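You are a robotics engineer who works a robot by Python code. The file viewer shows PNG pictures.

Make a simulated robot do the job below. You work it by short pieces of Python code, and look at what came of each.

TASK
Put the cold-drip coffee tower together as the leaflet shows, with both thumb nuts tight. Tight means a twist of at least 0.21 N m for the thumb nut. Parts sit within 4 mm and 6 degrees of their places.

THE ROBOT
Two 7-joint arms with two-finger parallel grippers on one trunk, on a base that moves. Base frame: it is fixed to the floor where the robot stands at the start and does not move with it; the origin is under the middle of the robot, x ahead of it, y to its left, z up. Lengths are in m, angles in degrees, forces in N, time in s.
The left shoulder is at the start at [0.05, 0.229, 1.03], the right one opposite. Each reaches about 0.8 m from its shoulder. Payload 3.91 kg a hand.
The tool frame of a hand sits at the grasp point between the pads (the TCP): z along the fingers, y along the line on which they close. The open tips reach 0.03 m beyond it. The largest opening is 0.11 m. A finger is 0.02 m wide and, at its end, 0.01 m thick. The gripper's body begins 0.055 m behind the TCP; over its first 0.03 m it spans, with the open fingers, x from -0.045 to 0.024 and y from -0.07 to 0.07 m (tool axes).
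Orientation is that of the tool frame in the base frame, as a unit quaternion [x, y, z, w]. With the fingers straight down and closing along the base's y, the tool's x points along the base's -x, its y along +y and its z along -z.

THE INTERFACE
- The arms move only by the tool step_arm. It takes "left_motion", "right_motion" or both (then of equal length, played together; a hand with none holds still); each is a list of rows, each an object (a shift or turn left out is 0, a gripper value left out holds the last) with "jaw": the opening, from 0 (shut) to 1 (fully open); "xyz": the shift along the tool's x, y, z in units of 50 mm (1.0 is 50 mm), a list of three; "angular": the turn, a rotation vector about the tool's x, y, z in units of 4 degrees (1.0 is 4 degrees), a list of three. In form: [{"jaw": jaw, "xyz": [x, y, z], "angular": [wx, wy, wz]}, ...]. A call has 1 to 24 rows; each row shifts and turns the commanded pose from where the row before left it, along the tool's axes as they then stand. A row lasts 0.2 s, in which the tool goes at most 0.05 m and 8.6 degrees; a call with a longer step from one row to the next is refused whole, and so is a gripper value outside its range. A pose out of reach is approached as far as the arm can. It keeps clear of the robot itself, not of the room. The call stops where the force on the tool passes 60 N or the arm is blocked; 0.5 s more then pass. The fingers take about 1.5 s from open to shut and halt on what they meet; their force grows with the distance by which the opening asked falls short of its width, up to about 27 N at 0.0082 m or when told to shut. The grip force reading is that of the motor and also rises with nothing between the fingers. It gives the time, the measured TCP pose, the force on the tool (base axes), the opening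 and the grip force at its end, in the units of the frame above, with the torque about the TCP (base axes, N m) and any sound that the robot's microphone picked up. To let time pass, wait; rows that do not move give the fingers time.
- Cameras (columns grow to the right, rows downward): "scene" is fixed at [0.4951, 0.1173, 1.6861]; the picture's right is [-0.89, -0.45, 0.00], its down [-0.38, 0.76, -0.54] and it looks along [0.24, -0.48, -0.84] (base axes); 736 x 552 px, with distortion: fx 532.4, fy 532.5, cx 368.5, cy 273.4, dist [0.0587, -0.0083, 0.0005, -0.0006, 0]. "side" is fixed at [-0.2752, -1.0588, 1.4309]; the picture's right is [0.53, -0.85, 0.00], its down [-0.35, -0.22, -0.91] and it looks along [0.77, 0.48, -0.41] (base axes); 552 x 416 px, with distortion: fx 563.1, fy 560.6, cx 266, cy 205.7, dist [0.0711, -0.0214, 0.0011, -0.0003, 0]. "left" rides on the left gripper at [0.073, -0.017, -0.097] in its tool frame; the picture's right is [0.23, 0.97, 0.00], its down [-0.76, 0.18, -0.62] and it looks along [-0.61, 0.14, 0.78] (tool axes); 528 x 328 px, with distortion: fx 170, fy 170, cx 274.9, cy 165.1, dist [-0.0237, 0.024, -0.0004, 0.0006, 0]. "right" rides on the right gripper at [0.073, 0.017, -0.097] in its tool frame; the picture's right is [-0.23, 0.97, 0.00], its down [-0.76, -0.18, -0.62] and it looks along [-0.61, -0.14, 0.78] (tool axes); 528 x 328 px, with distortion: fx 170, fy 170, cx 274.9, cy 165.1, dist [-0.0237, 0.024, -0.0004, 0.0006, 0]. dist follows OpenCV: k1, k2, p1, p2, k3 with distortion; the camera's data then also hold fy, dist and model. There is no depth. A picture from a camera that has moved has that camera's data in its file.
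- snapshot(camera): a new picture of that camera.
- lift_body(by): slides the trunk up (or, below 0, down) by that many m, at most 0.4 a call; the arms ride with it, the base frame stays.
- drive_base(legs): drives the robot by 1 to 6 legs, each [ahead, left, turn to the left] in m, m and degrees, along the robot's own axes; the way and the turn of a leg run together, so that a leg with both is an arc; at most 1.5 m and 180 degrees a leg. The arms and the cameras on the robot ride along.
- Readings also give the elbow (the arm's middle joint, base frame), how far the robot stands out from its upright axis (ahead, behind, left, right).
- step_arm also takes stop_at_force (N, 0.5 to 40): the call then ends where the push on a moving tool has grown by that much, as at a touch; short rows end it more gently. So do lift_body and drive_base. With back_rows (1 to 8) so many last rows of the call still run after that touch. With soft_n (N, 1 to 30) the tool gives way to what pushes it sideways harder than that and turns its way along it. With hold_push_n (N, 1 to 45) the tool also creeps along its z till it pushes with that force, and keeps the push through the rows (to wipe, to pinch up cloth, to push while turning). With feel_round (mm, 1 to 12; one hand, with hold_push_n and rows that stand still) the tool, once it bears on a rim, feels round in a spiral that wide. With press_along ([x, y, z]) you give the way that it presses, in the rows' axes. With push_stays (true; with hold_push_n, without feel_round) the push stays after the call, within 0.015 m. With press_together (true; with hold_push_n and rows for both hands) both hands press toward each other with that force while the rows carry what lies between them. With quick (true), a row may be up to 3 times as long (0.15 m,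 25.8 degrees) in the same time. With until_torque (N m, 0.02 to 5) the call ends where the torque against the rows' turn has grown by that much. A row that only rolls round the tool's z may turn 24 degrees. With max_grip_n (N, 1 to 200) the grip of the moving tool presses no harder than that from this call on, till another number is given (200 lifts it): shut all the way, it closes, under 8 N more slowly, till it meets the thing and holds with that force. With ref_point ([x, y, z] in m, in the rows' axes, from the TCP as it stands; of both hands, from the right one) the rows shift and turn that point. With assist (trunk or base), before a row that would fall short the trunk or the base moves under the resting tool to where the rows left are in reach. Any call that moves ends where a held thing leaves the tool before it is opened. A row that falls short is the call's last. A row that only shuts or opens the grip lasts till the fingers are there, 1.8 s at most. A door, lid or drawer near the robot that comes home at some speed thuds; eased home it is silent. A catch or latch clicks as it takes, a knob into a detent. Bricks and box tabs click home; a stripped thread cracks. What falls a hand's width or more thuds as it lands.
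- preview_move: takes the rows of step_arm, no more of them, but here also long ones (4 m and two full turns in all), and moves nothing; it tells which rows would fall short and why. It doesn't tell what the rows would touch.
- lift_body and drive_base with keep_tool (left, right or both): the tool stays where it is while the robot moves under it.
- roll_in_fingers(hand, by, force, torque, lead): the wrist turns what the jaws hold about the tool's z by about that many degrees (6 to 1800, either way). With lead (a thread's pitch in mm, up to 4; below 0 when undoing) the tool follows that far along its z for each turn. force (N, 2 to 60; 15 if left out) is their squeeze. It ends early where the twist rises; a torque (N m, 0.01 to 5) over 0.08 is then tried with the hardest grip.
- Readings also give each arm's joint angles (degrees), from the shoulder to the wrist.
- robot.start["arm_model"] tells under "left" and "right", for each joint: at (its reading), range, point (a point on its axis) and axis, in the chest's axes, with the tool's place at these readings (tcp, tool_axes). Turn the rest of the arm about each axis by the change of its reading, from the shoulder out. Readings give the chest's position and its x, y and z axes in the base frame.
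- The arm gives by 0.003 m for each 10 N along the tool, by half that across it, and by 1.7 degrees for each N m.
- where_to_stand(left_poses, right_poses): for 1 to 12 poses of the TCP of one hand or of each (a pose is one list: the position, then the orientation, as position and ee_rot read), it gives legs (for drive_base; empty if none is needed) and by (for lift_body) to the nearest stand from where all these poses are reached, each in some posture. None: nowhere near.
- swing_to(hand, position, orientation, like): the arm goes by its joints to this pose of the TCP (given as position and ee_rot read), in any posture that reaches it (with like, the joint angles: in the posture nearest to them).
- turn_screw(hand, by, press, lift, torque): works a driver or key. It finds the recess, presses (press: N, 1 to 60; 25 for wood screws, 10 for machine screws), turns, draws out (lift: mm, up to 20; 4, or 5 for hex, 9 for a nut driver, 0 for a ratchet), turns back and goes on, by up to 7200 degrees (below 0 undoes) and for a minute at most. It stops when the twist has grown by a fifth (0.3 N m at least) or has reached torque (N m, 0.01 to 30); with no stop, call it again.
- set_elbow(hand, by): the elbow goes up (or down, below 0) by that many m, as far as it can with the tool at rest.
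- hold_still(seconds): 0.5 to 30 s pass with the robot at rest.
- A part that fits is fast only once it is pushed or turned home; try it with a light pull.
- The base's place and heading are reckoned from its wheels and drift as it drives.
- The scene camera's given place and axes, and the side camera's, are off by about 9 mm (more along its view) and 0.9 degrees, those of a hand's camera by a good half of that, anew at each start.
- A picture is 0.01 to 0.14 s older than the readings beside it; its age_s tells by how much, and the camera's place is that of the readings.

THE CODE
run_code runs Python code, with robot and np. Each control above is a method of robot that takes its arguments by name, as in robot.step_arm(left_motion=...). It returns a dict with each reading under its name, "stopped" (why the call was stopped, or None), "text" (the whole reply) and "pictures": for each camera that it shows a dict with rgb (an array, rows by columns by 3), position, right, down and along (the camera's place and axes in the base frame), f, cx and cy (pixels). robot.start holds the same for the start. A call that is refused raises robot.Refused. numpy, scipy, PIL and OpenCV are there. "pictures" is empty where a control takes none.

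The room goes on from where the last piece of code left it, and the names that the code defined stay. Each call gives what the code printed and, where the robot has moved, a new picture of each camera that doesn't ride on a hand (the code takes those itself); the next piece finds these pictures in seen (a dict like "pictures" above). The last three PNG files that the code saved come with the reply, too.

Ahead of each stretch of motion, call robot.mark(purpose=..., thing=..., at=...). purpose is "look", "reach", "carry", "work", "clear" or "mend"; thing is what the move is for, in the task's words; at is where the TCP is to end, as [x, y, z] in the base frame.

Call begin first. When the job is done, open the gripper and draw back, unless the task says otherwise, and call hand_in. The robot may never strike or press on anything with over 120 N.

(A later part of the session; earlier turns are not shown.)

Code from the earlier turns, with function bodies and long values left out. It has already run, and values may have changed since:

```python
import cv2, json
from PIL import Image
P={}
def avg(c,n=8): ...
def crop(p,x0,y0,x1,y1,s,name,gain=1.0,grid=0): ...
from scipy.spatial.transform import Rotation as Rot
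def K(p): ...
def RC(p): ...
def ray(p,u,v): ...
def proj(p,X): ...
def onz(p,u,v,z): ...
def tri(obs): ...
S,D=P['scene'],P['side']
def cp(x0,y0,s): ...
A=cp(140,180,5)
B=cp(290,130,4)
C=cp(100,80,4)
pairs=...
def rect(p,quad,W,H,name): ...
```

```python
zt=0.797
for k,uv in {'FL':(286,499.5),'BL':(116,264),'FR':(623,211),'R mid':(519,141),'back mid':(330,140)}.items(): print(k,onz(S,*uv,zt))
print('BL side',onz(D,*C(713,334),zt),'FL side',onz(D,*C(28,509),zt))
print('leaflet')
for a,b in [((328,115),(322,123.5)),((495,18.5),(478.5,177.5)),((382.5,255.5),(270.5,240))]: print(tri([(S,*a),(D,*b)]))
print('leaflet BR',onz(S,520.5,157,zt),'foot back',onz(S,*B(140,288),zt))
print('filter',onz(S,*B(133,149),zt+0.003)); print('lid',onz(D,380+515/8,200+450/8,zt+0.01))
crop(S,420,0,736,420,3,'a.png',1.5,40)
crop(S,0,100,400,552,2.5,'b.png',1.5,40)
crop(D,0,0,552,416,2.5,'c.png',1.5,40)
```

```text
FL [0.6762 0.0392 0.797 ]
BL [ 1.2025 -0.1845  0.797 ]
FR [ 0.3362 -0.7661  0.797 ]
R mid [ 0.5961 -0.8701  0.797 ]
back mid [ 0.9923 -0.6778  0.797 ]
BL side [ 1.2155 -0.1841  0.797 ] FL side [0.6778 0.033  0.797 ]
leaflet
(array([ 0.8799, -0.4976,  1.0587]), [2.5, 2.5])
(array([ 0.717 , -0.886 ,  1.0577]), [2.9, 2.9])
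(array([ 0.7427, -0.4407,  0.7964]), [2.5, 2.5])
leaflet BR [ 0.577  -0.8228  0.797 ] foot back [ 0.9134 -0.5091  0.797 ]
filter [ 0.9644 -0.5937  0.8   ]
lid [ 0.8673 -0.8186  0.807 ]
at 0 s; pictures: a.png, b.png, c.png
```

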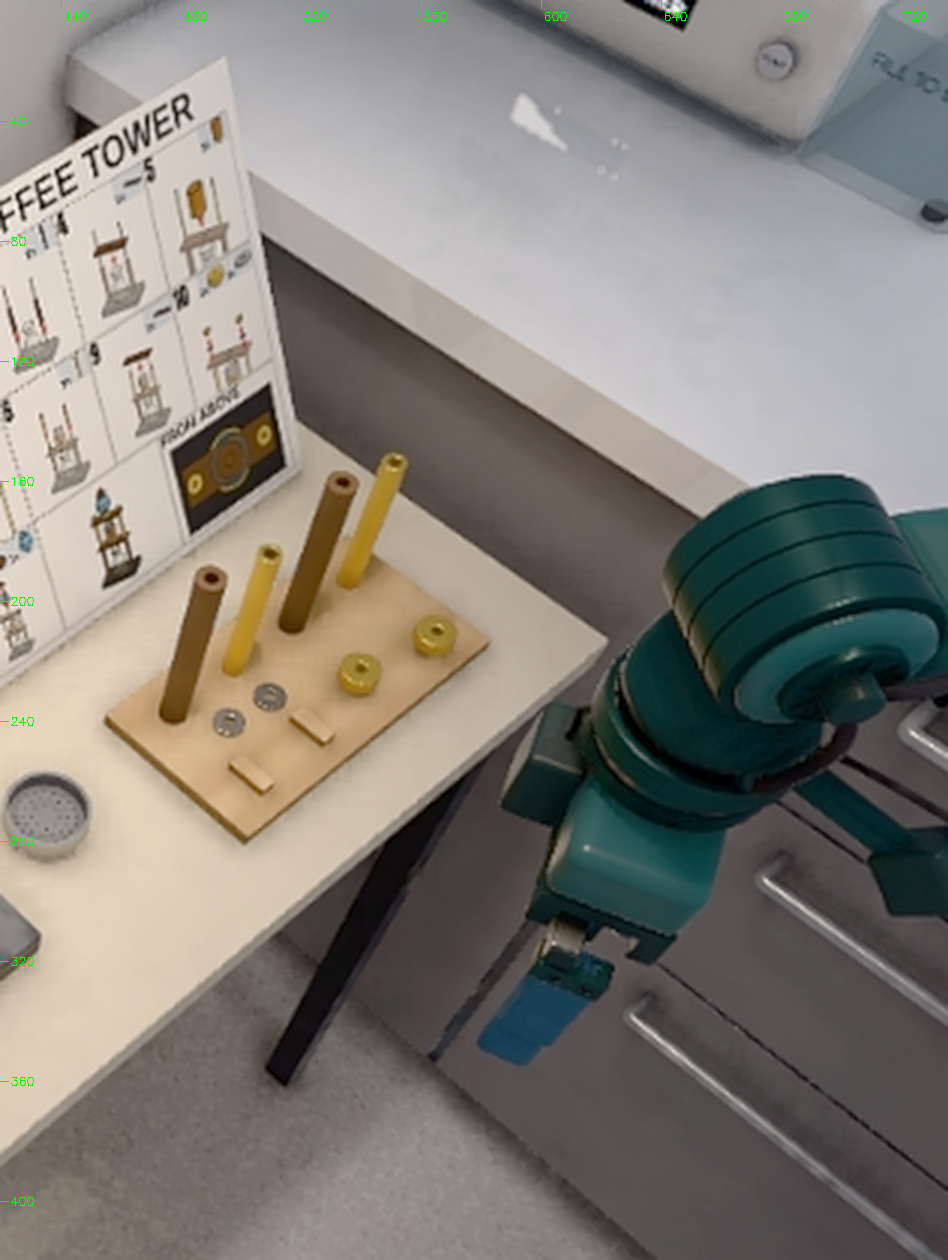

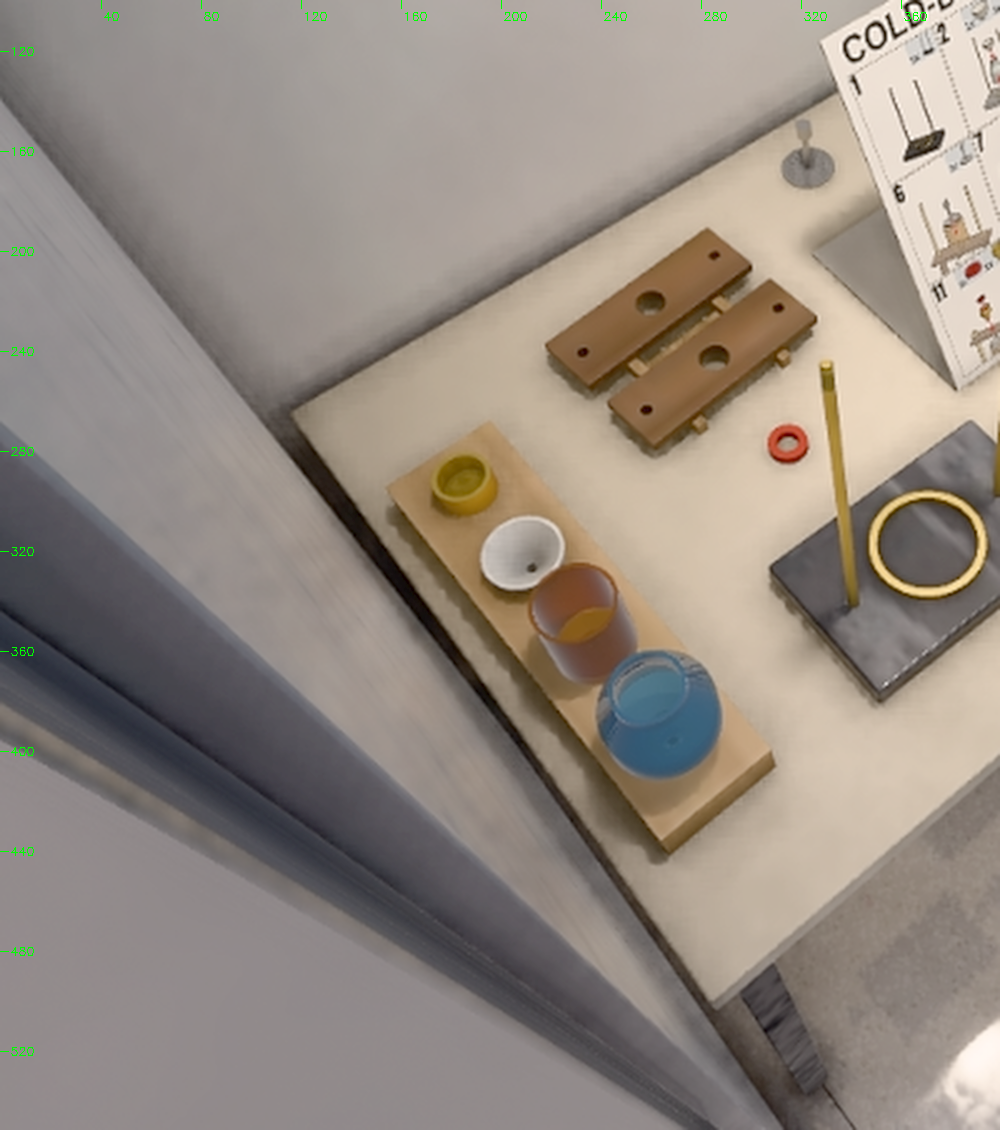

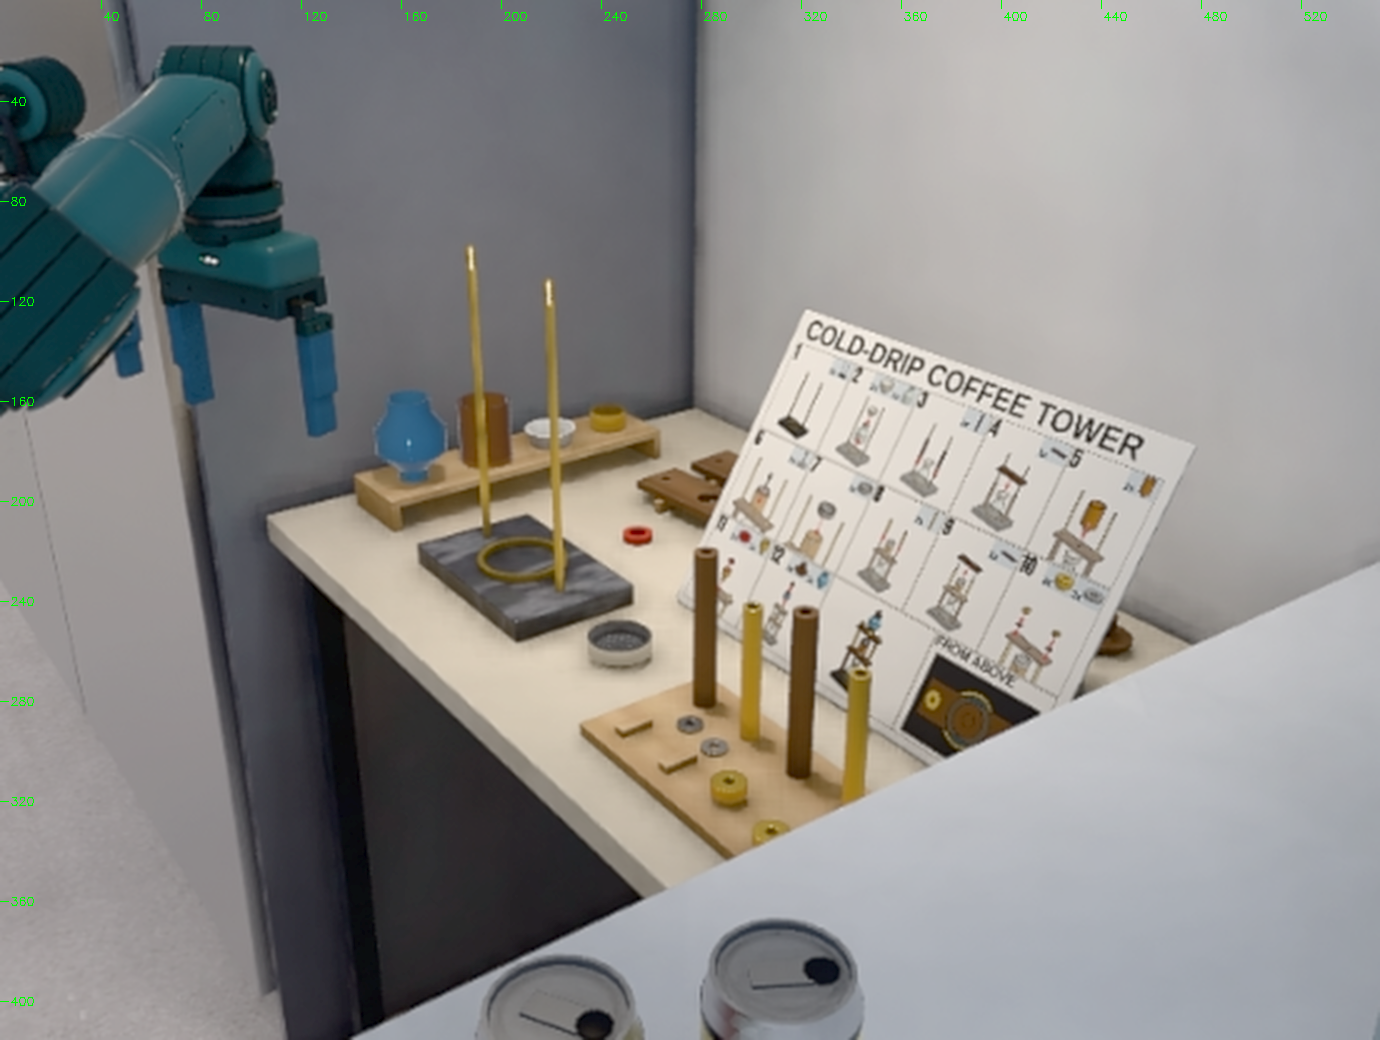

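```python
TH=np.radians(-23.0); O=np.array([0.676,0.039,0]); RT=Rot.from_euler('z',TH).as_matrix()
def toT(X): return (np.array(X,float)-O)@RT
def toB(U): return np.array(U,float)@RT.T+O
def onplane(p,u,v,axis,val):
    o,d=ray(p,u,v); o=toT(o); d=d@RT; return o+d*(val-o[axis])/d[axis]
for k,(a,b) in pairs.items(): print(k,toT(tri([(S,*a),(D,*b)])[0]))
def plane(p,a,b):
    o,d1=ray(p,*a);_,d2=ray(p,*b);n=np.cross(d1,d2);return n/np.linalg.norm(n),o
n1,o1=plane(S,(420+252/3,172/3),(420+735/3,510/3)); n2,o2=plane(D,(350/2.5,1040/2.5),(1380/2.5,560/2.5))
d=np.cross(n1,n2);d/=np.linalg.norm(d)
for uu in (-0.3,0,0.5):
    X=np.linalg.solve([n1,n2,RT[:,0]],[n1@o1,n2@o2,uu+RT[:,0]@O]); print('counter edge',toT(X))
print('counter corner',tri([(S,420+68/3,57/3)]) if 0 else onplane(S,420+68/3,57/3,2,0.92))
print('cab floor',toT(onz(S,420+430/3,1057/3,0)),toT(onz(S,420+655/3,1255/3,0)))
print('legR',toT(onz(S,420+283/3,1083/3,0)),'legL',toT(onz(S,812/2.5,100+1092/2.5,0)))
for uv in [(140/2.5,100/2.5),(205/2.5,500/2.5),(280/2.5,990/2.5)]: print('fridge edge',onplane(D,*uv,1,0.02))
print('fridge floor',toT(onz(D,265/2.5,995/2.5,0)),toT(onz(S,850/2.5,100+1120/2.5,0)))
for uv in [(696/2.5,100/2.5),(693/2.5,380/2.5)]: print('corner',onplane(D,*uv,1,0.02),onplane(D,*uv,0,0.6))
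print(tri([(S,40,100+145/2.5),(D,696/2.5,200/2.5)]))
r=robot.preview_move(right_motion=[{'xyz':[-3,0,0]}]); print(r)
q=Rot.from_matrix(RT@np.diag([-1,1,-1.])).as_quat()
for U in [(0.51,-0.59,0.87),(0.147,-0.296,0.87)]:
    print(robot.where_to_stand(right_poses=[list(toB(U))+list(q)])['text'])
    print(robot.where_to_stand(left_poses=[list(toB(U))+list(q)])['text'])
```

```text
rodL top [ 0.148  -0.2252  1.115 ]
rodR top [ 0.1489 -0.3655  1.1144]
rodL bot [ 0.1465 -0.2254  0.8214]
rodR bot [ 0.1474 -0.3668  0.8177]
red [ 0.2951 -0.2791  0.8042]
br1 [ 0.1526 -0.5875  0.9441]
ye1 [ 0.1527 -0.6481  0.9219]
br2 [ 0.1524 -0.708   0.9444]
ye2 [ 0.1521 -0.7678  0.9221]
w1 [ 0.1216 -0.6093  0.8086]
w2 [ 0.1179 -0.6466  0.8085]
n1 [ 0.0893 -0.7026  0.8201]
n2 [ 0.0766 -0.7667  0.8204]
sieve [ 0.1496 -0.4645  0.816 ]
valve [ 0.3977 -0.0666  0.852 ]
funnel [ 0.3177 -0.0677  0.8486]
amber [ 0.2332 -0.0694  0.9035]
blue [ 0.1431 -0.0705  0.9263]
shelfhole [ 0.3818 -0.2086  0.8195]
basecorner [ 0.0853 -0.3959  0.8127]
basecorner2 [ 0.0849 -0.1998  0.8173]
basec3 [ 0.2106 -0.3958  0.8153]
basec4 [ 0.2095 -0.1991  0.8164]
tablecorner [ 0.003  -0.0002  0.7946]
counter edge [-0.3    -0.8765  0.9209]
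counter edge [ 0.     -0.8845  0.9302]
counter edge [ 0.5    -0.8978  0.9456]
counter corner [ 0.6065 -0.9189  0.92  ]
cab floor [-0.056  -0.9907  0.    ] [-0.3473 -0.9889  0.    ]
legR [ 0.0296 -0.8402  0.    ] legL [ 0.0264 -0.0276  0.    ]
fridge edge [-0.0528  0.02    1.2326]
fridge edge [-0.0503  0.02    0.8223]
fridge edge [-0.0437  0.02    0.1468]
fridge floor [-0.0179  0.1834  0.    ] [-0.0231 -0.0429  0.    ]
corner [0.5922 0.02   1.1826] [0.6    0.0306 1.1808]
corner [0.5915 0.02   0.8297] [0.6    0.0315 0.8247]
(array([ 1.2096, -0.1898,  1.0725]), [4.4, 4.4])
{'stopped': None, 'text': 'every row is in reach', 'every row is in reach': '', 'pictures': {}}
legs: [[0.3, -0.3, 0.0], [0.0, 0.0, 30.0]]
by: 0.0
legs: [[0.3, -0.3, 0.0], [0.0, 0.0, -90.0]]
by: 0.0
legs: [[0.225, 0.0, 0.0]]
by: 0.0
legs: [[0.225, -0.3, 0.0]]
by: 0.0
at 0 s; pictures: scene, side
```

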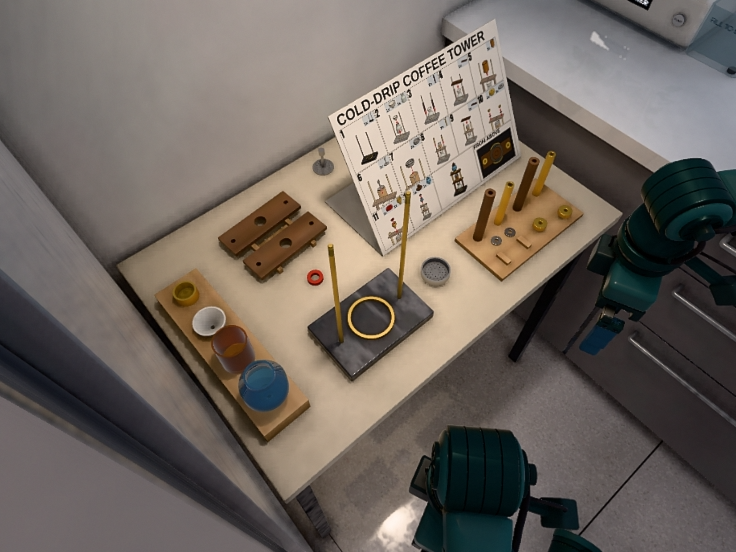

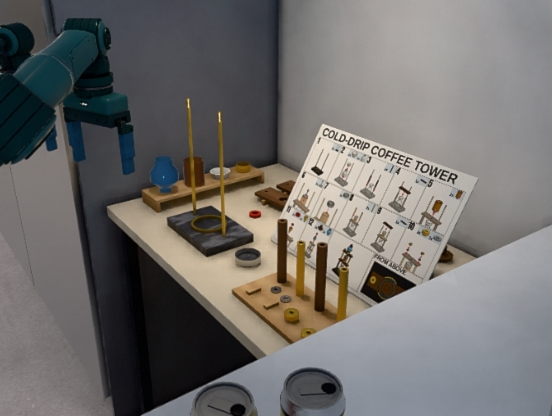

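```python
AM=robot.start['arm_model']
def _rot(ax,a):
    x,y,z=ax;c=np.cos(a);s=np.sin(a);C_=1-c
    return np.array([[c+x*x*C_,x*y*C_-z*s,x*z*C_+y*s],[y*x*C_+z*s,c+y*y*C_,y*z*C_-x*s],[z*x*C_-y*s,z*y*C_+x*s,c+z*z*C_]])
MOD={h:dict(at=np.array(AM[h]['at']),rng=np.array(AM[h]['range']),pt=np.array(AM[h]['point']),ax=np.array(AM[h]['axis'])/np.linalg.norm(AM[h]['axis'],axis=1)[:,None],tcp=np.array(AM[h]['tcp']),R=Rot.from_matrix(np.array(AM[h]['tool_axes']).T).as_matrix()) for h in('left','right')}
def fk(h,q):
    m=MOD[h];R=np.eye(3);t=np.zeros(3);pts=[];axs=[]
    for i in range(7):
        pts.append(R@m['pt'][i]+t);axs.append(R@m['ax'][i])
        Ri=_rot(m['ax'][i],np.radians(q[i]-m['at'][i])); t=t+R@(m['pt'][i]-Ri@m['pt'][i]); R=R@Ri
    return R@m['tcp']+t,R@m['R'],np.array(pts),np.array(axs)
for h in MOD:
    p,R,pts,axs=fk(h,np.zeros(7)); print(h,p,'\n',R,'\n',pts,'\n',axs)
ST={k:v for k,v in robot.start.items() if k not in('pictures','arm_model')}
print(robot.start['text'][:1500])
print([m for m in dir(robot) if not m.startswith('_')])
r=robot.preview_move(right_motion=[{'xyz':[-12,0,0]}]); print(r)
```

```text
left [ 0.05   0.229 -0.8  ] 
 [[-1.     -0.0001  0.0001]
 [-0.0001  1.     -0.    ]
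 [-0.0001 -0.     -1.    ]] 
 [[ 0.05    0.1646  0.    ]
 [ 0.05    0.229   0.    ]
 [ 0.05    0.229  -0.093 ]
 [ 0.07    0.2291 -0.31  ]
 [ 0.0499  0.229  -0.406 ]
 [ 0.05    0.229  -0.61  ]
 [ 0.05    0.229  -0.665 ]] 
 [[ 0.     -1.      0.    ]
 [ 1.      0.     -0.    ]
 [-0.      0.      1.    ]
 [ 0.0001 -1.      0.    ]
 [-0.0001  0.0001  1.    ]
 [ 0.0001 -1.      0.    ]
 [-0.0001  0.      1.    ]]
right [ 0.0498 -0.2291 -0.8   ] 
 [[-1.      0.     -0.0002]
 [ 0.      1.      0.    ]
 [ 0.0002  0.     -1.    ]] 
 [[ 0.05   -0.1646  0.    ]
 [ 0.05   -0.229   0.    ]
 [ 0.05   -0.229  -0.093 ]
 [ 0.0699 -0.229  -0.31  ]
 [ 0.0499 -0.229  -0.406 ]
 [ 0.0498 -0.2291 -0.61  ]
 [ 0.0498 -0.2291 -0.665 ]] 
 [[ 0.     -1.      0.    ]
 [-1.      0.      0.0001]
 [-0.0001 -0.0001 -1.    ]
 [-0.0001 -1.      0.0001]
 [-0.0002 -0.     -1.    ]
 [-0.0001 -1.      0.0001]
 [-0.0002  0.     -1.    ]]
time_s: 0.0
left_position: [0.4612, -0.0003, 1.0547]
left_ee_rot: [0.0, 1.0, 0.0, 0.0]
left_force: [0.0, 0.1, 0.6]
left_ft_torque: [-0.03, 0.05, 0.01]
left_gripper_width: 0.1102
left_gripper_force: 0.0
left_joint angles: [110.2, 8.2, -78.3, 71.8, -74.6, 109.4, -111.7]
left_elbow: [0.339, 0.2565, 1.1407]
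right_position: [0.3774, -0.3053, 1.0945]
right_ee_rot: [0.0, 1.0, 0.0, 0.0]
right_force: [-0.4, -0.7, 0.5]
right_ft_torque: [-0.03, -0.02, -0.01]
right_gripper_width: 0.1099
right_gripper_force: 0.0
right_joint angles: [-14.3, 131.9, 37.1, 100.3, -46.8, 96.7, -147.7]
right_elbow: [0.1196, -0.4519, 1.2359]
trunk travel left (down, up): [-0.25, 0.253]
robot x, y, heading: [-0.0003, -0.0015, -0.0]
stands out: [0.506, 0.295, 0.32, 0.526]
chest position: [-0.0005, 0.0008, 1.0295]
chest axes: [[1.0, 0.0, 0.0], [0.0, 1.0, 0.0], [0.0, 0.0, 1.0]]
['Refused', 'start']
{'stopped': None, 'text': 'right hand would fall short: row 1 (row 1: joint 2, 6 at its end (1 is at the shoulder); short by 0.427 m and 0.0 degrees; no clear posture reaches the last pose from here; it does with the base 0.45 m ahead and 0.0 to the left; with assist the robot looks for a place from which the rows are in reach)', 'right hand would fall short': 'row 1 (row 1: joint 2, 6 at its end (1 is at the shoulder); short by 0.427 m and 0.0 degrees; no clear posture reaches the last pose from here; it does with the base 0.45 m ahead and 0.0 to the left; with assist the robot looks for a place from which the rows are in reach)', 'pictures': {}}
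at 0 s; pictures: scene, side
```

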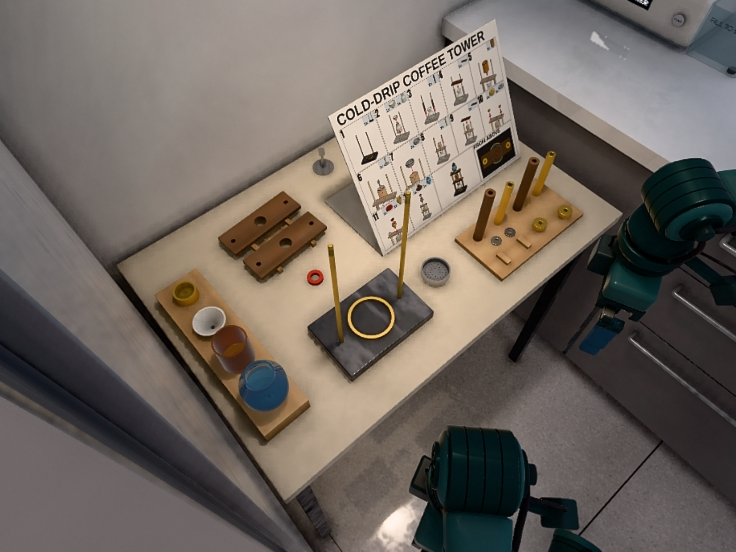

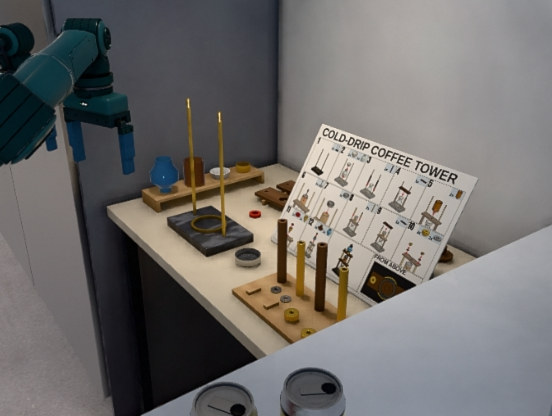

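```python
def pose(st,h): return np.array(st[h+'_position'],float),Rot.from_quat(st[h+'_ee_rot']).as_matrix()
def overlay(p,x0,y0,x1,y1,s,name,segs=(),pts=(),gain=1.5,grid=20):
    crop(p,x0,y0,x1,y1,s,name,gain,grid); im=np.array(Image.open(name))
    f=lambda uv:(int(round((uv[0]-x0+.5)*s*16)),int(round((uv[1]-y0+.5)*s*16)))
    for sg in segs:
        uv=proj(p,sg)
        for a,b in zip(uv[:-1],uv[1:]): cv2.line(im,f(a),f(b),(255,255,0),1,cv2.LINE_AA,4)
    for X in pts: cv2.circle(im,f(proj(p,X)[0]),48,(255,0,0),-1,cv2.LINE_AA,4)
    Image.fromarray(im).save(name)
def box(lo,hi):
    c=np.array([[x,y,z] for x in(lo[0],hi[0]) for y in(lo[1],hi[1]) for z in(lo[2],hi[2])])
    return [c[[i,j]] for i in range(8) for j in range(i+1,8) if bin(i^j).count('1')==1]
def handsegs(st,h):
    p,R=pose(st,h); sg=box((-.045,-.07,-.085),(.024,.07,-.055))+box((-.01,.055,-.03),(.01,.065,.03))+box((-.01,-.065,-.03),(.01,-.055,.03))
    return [s_@R.T+p for s_ in sg],[p,p+R@[0,0,-.19],p+R@[.073,.017 if h=='right' else -.017,-.097]]
sr,pr=handsegs(ST,'right'); sl,pl=handsegs(ST,'left')
overlay(S,560,140,736,380,5,'a.png',sr,pr,1.8)
overlay(S,390,410,610,552,5,'b.png',sl,pl,1.8)
overlay(D,0,0,160,190,6,'c.png',sr+sl,pr+pl,1.8)
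```

```text
at 0 s; pictures: a.png, b.png, c.png
```

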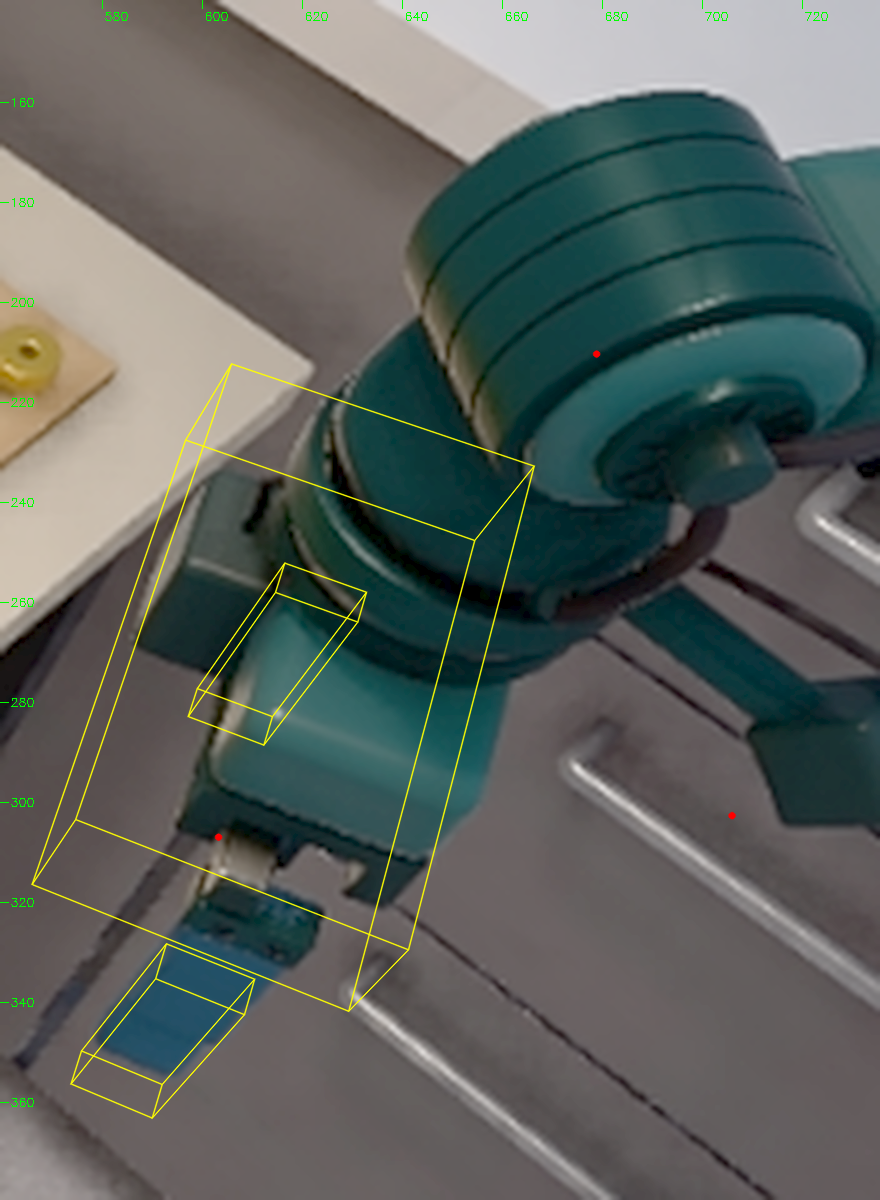

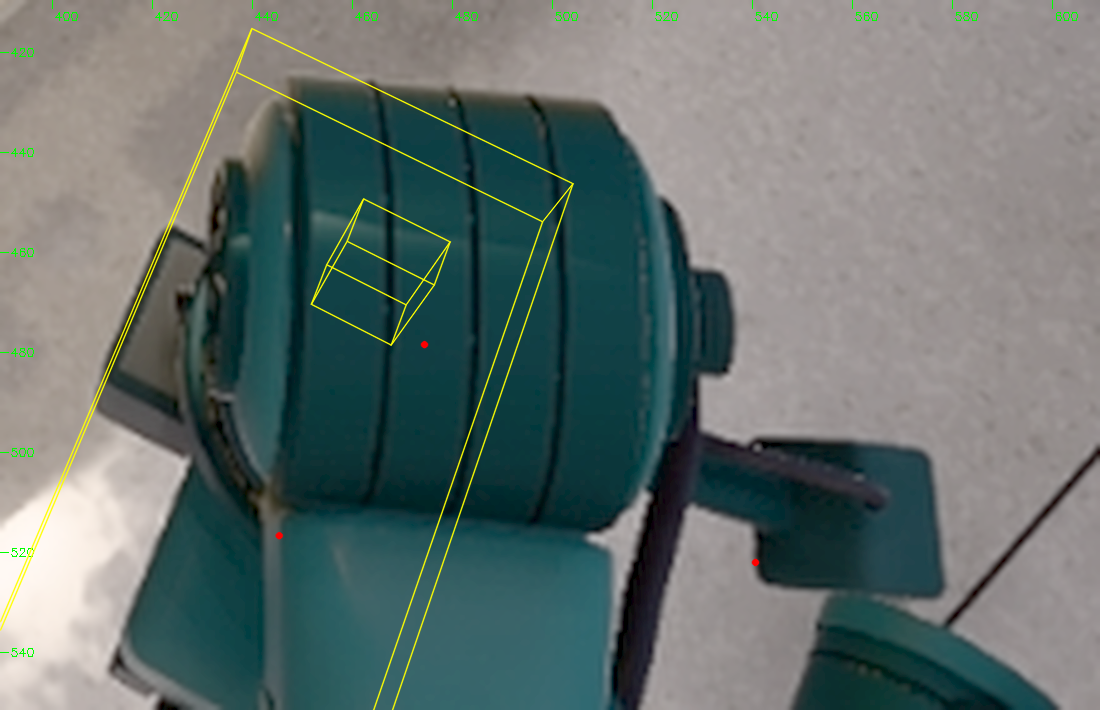

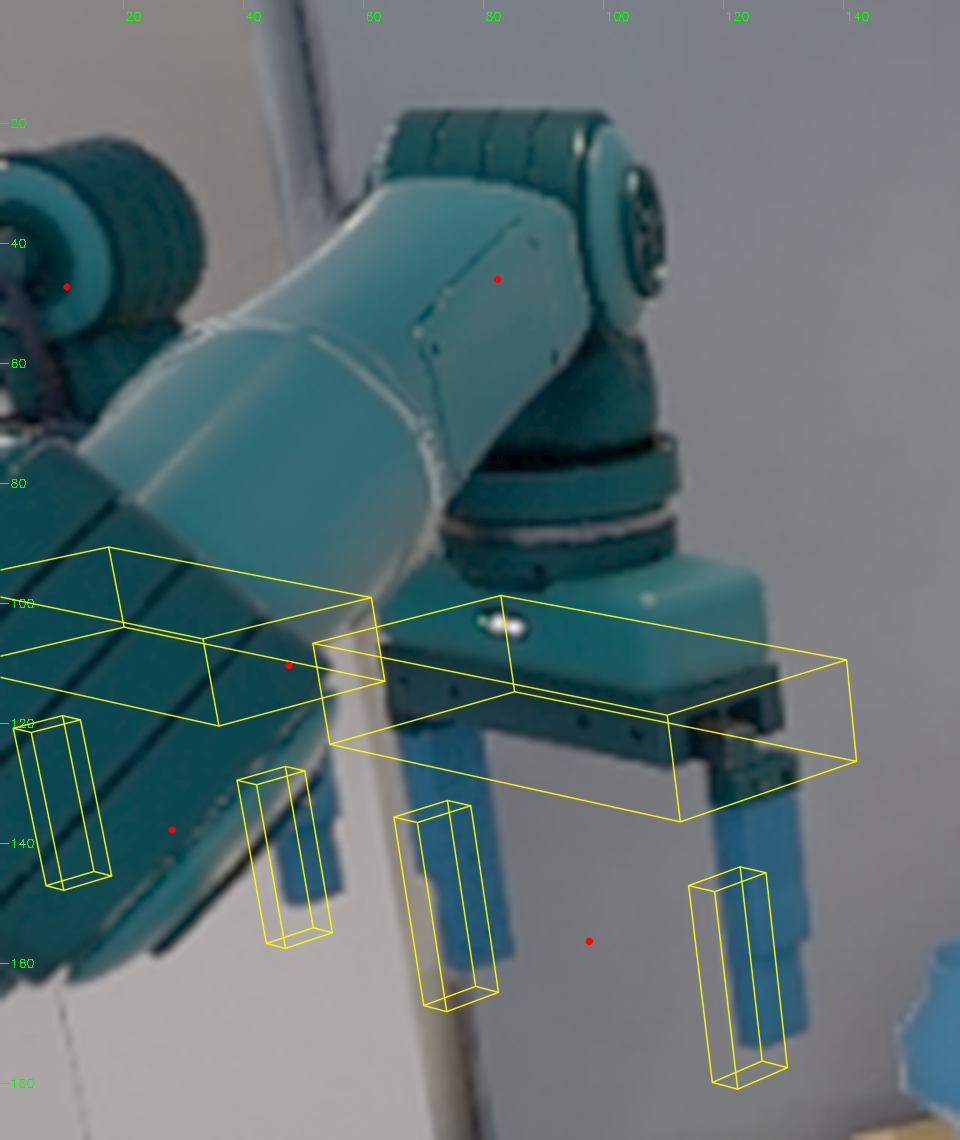

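```python
LOG=[]
def upd(r):
    global ST
    for k,v in r.items():
        if k not in('pictures','arm_model'): ST[k]=v
    return r
def shots(tag,cams=('scene','side','left','right'),n=6):
    out={}
    for c in cams:
        p=avg(c,n); p.pop('f32'); p['cam']=c; p['st']=dict(ST); p['stand']=STAND; p['tag']=tag; out[c]=p; PIC[tag+'_'+c]=p
    return out
PIC={};STAND=0
for c in P:
    P[c]['cam']=c;P[c]['st']=dict(ST);P[c]['stand']=0;P[c]['tag']='s0';PIC['s0_'+c]=P[c]
robot.mark(purpose='reach',thing='carafe',at=[0.555,-0.543,1.345])
r=upd(robot.lift_body(by=0.25)); print(r['text'])
o=shots('s1')
r=upd(robot.drive_base(legs=[[0.178,-0.238,0]])); print(r['text'])
STAND=1
o=shots('s2')
crop(o['right'],0,0,528,328,2.5,'a.png',1.3,40);crop(o['left'],0,0,528,328,2.5,'b.png',1.3,40)
```

```text
time_s: 3.6
left_position: [0.461, -0.0012, 1.3047]
left_ee_rot: [0.0, 1.0, 0.0, 0.0]
left_force: [0.0, -0.1, 0.0]
left_ft_torque: [-0.02, 0.0, 0.01]
left_gripper_width: 0.1102
left_gripper_force: 0.1
left_joint angles: [110.2, 8.1, -78.0, 71.6, -74.8, 109.7, -111.7]
left_elbow: [0.3372, 0.254, 1.3895]
right_position: [0.378, -0.3061, 1.3441]
right_ee_rot: [0.0, 1.0, 0.0, 0.0]
right_force: [-0.3, -0.7, 0.9]
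right_ft_torque: [0.02, 0.0, 0.0]
right_gripper_width: 0.1099
right_gripper_force: 0.0
right_joint angles: [-14.3, 132.0, 37.1, 100.2, -46.7, 96.8, -147.9]
right_elbow: [0.1199, -0.45, 1.4858]
trunk travel left (down, up): [-0.5, 0.003]
robot x, y, heading: [-0.0003, -0.0015, -0.0]
stands out: [0.506, 0.295, 0.32, 0.526]
chest position: [0.0008, 0.0001, 1.2788]
chest axes: [[1.0, 0.0, 0.0], [0.0, 1.0, 0.0], [0.0, 0.0, 1.0]]
time_s: 6.2
left_position: [0.6414, -0.2374, 1.3049]
left_ee_rot: [0.0, 1.0, 0.001, -0.001]
left_force: [-0.2, -0.2, 0.8]
left_ft_torque: [0.02, 0.0, -0.02]
left_gripper_width: 0.1102
left_gripper_force: 0.0
left_joint angles: [110.2, 8.0, -78.0, 71.5, -74.7, 109.8, -111.8]
left_elbow: [0.5165, 0.0174, 1.3909]
right_position: [0.5581, -0.5429, 1.343]
right_ee_rot: [0.0, 1.0, 0.001, -0.001]
right_force: [-0.2, 0.1, 0.6]
right_ft_torque: [0.05, 0.04, 0.01]
right_gripper_width: 0.1099
right_gripper_force: 0.0
right_joint angles: [-14.2, 132.1, 37.1, 100.1, -46.7, 96.9, -147.9]
right_elbow: [0.2994, -0.6889, 1.4819]
trunk travel left (down, up): [-0.498, 0.005]
robot x, y, heading: [0.1814, -0.239, 0.1]
stands out: [0.507, 0.295, 0.319, 0.526]
chest position: [0.18, -0.2366, 1.2779]
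chest axes: [[1.0, 0.0003, -0.001], [-0.0003, 1.0, 0.0007], [0.001, -0.0007, 1.0]]
at 6 s; pictures: scene, side, a.png, b.png
```

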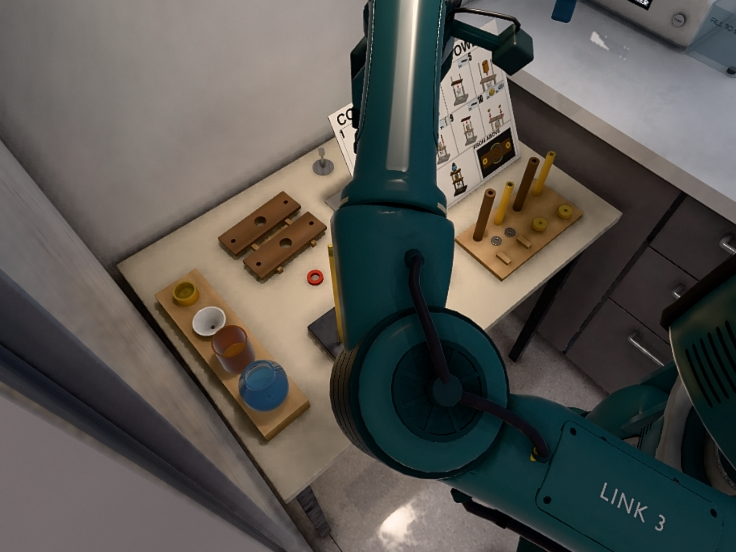

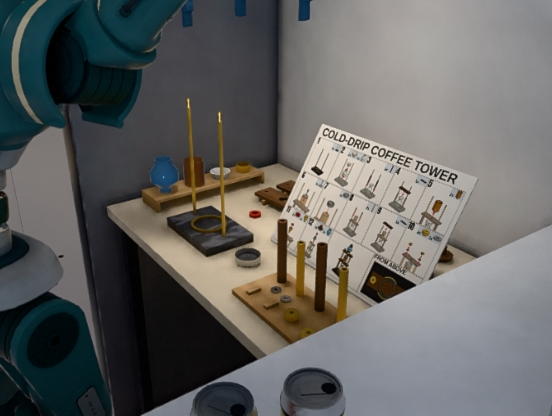

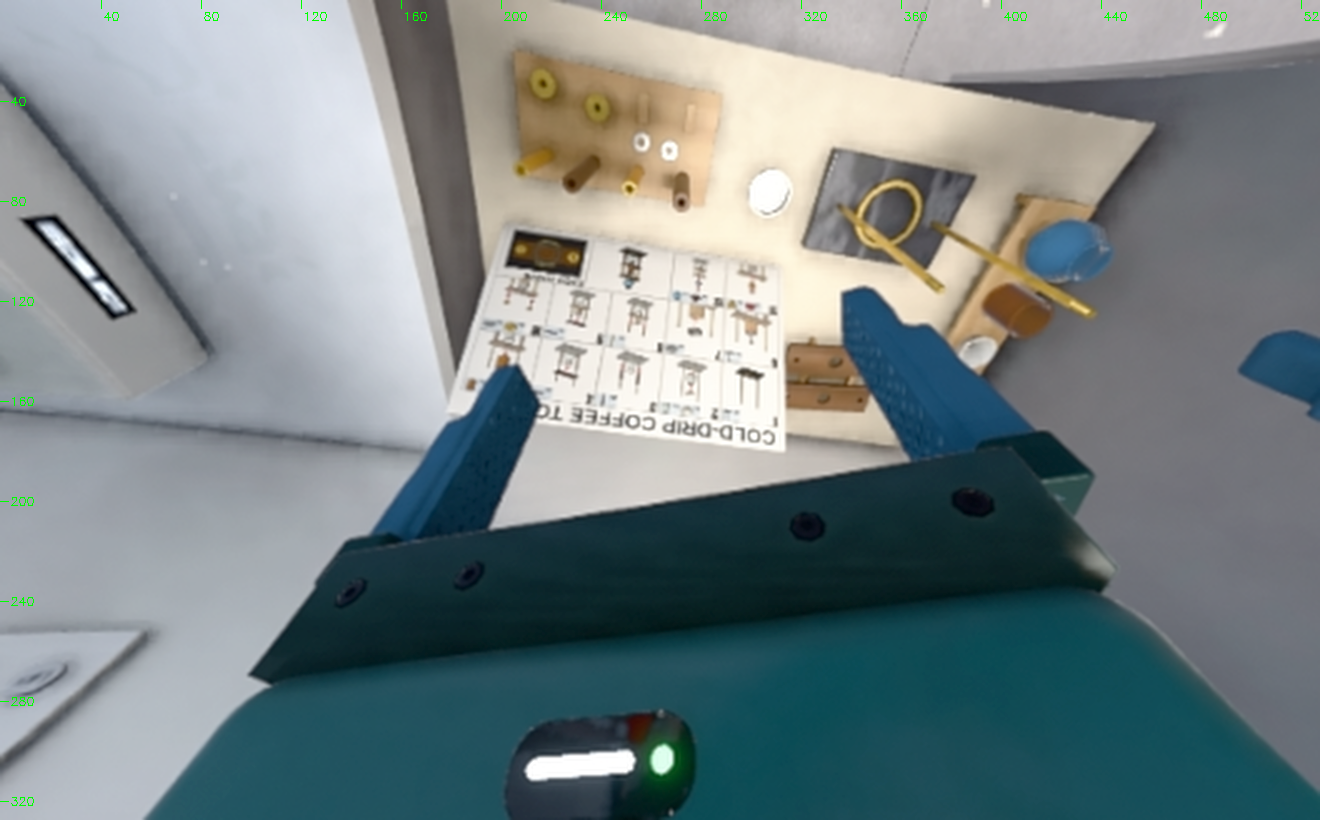

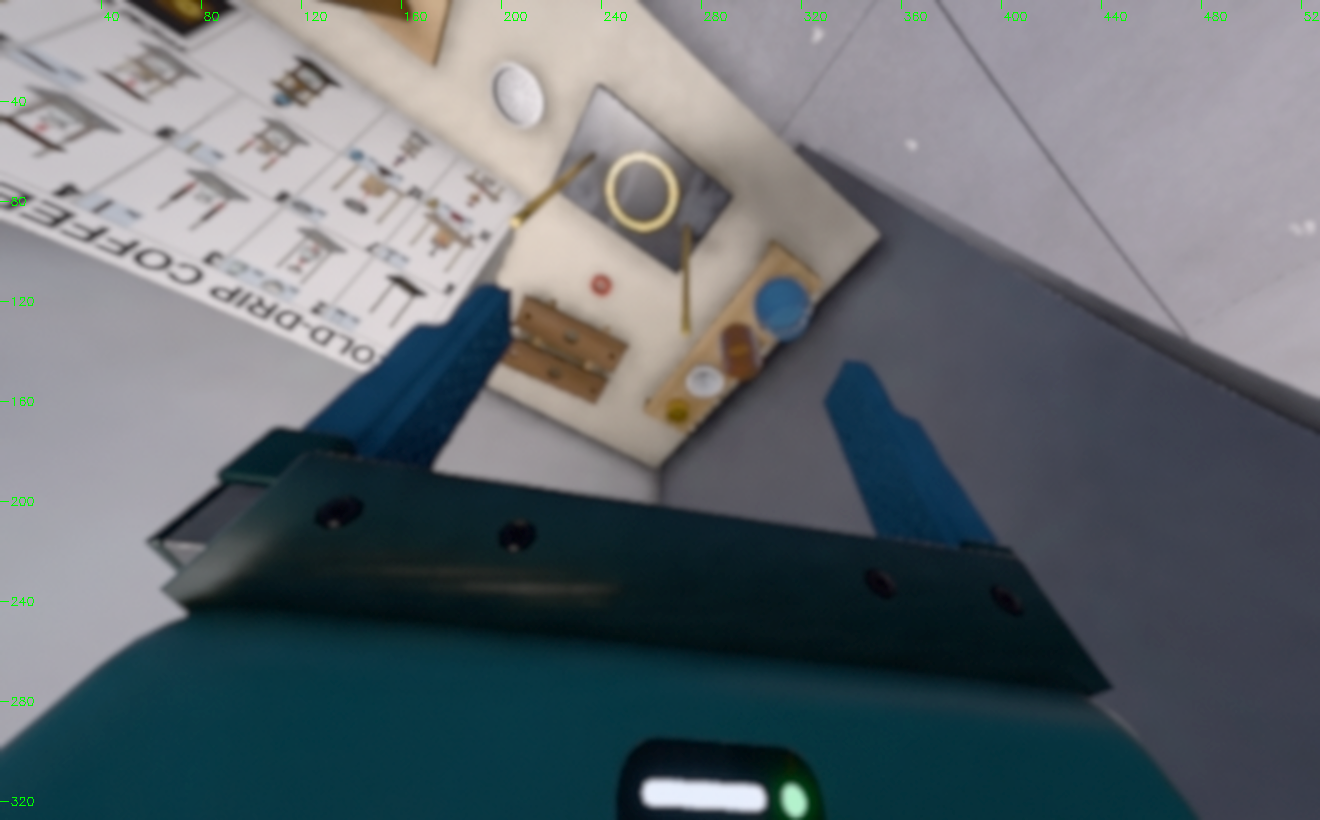

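```python
c=np.array(ST['chest position']);
sg=[]
for z in (0.5,0.6,0.7,0.8,0.9,1.0,1.1,1.2):
    sg.append(np.array([[c[0],c[1],z],[c[0]+0.1,c[1],z],[c[0]+0.2,c[1],z]]))
pts=[p for s_ in sg for p in s_]
overlay(o['side'],0,0,200,416,3,'a.png',sg,pts,1.8,40)
overlay(o['scene'],480,240,736,552,4,'b.png',sg,pts,1.8,40)
crop(o['right'],190,10,320,100,10,'c.png',1.0,10)
```

```text
at 6 s; pictures: a.png, b.png, c.png
```

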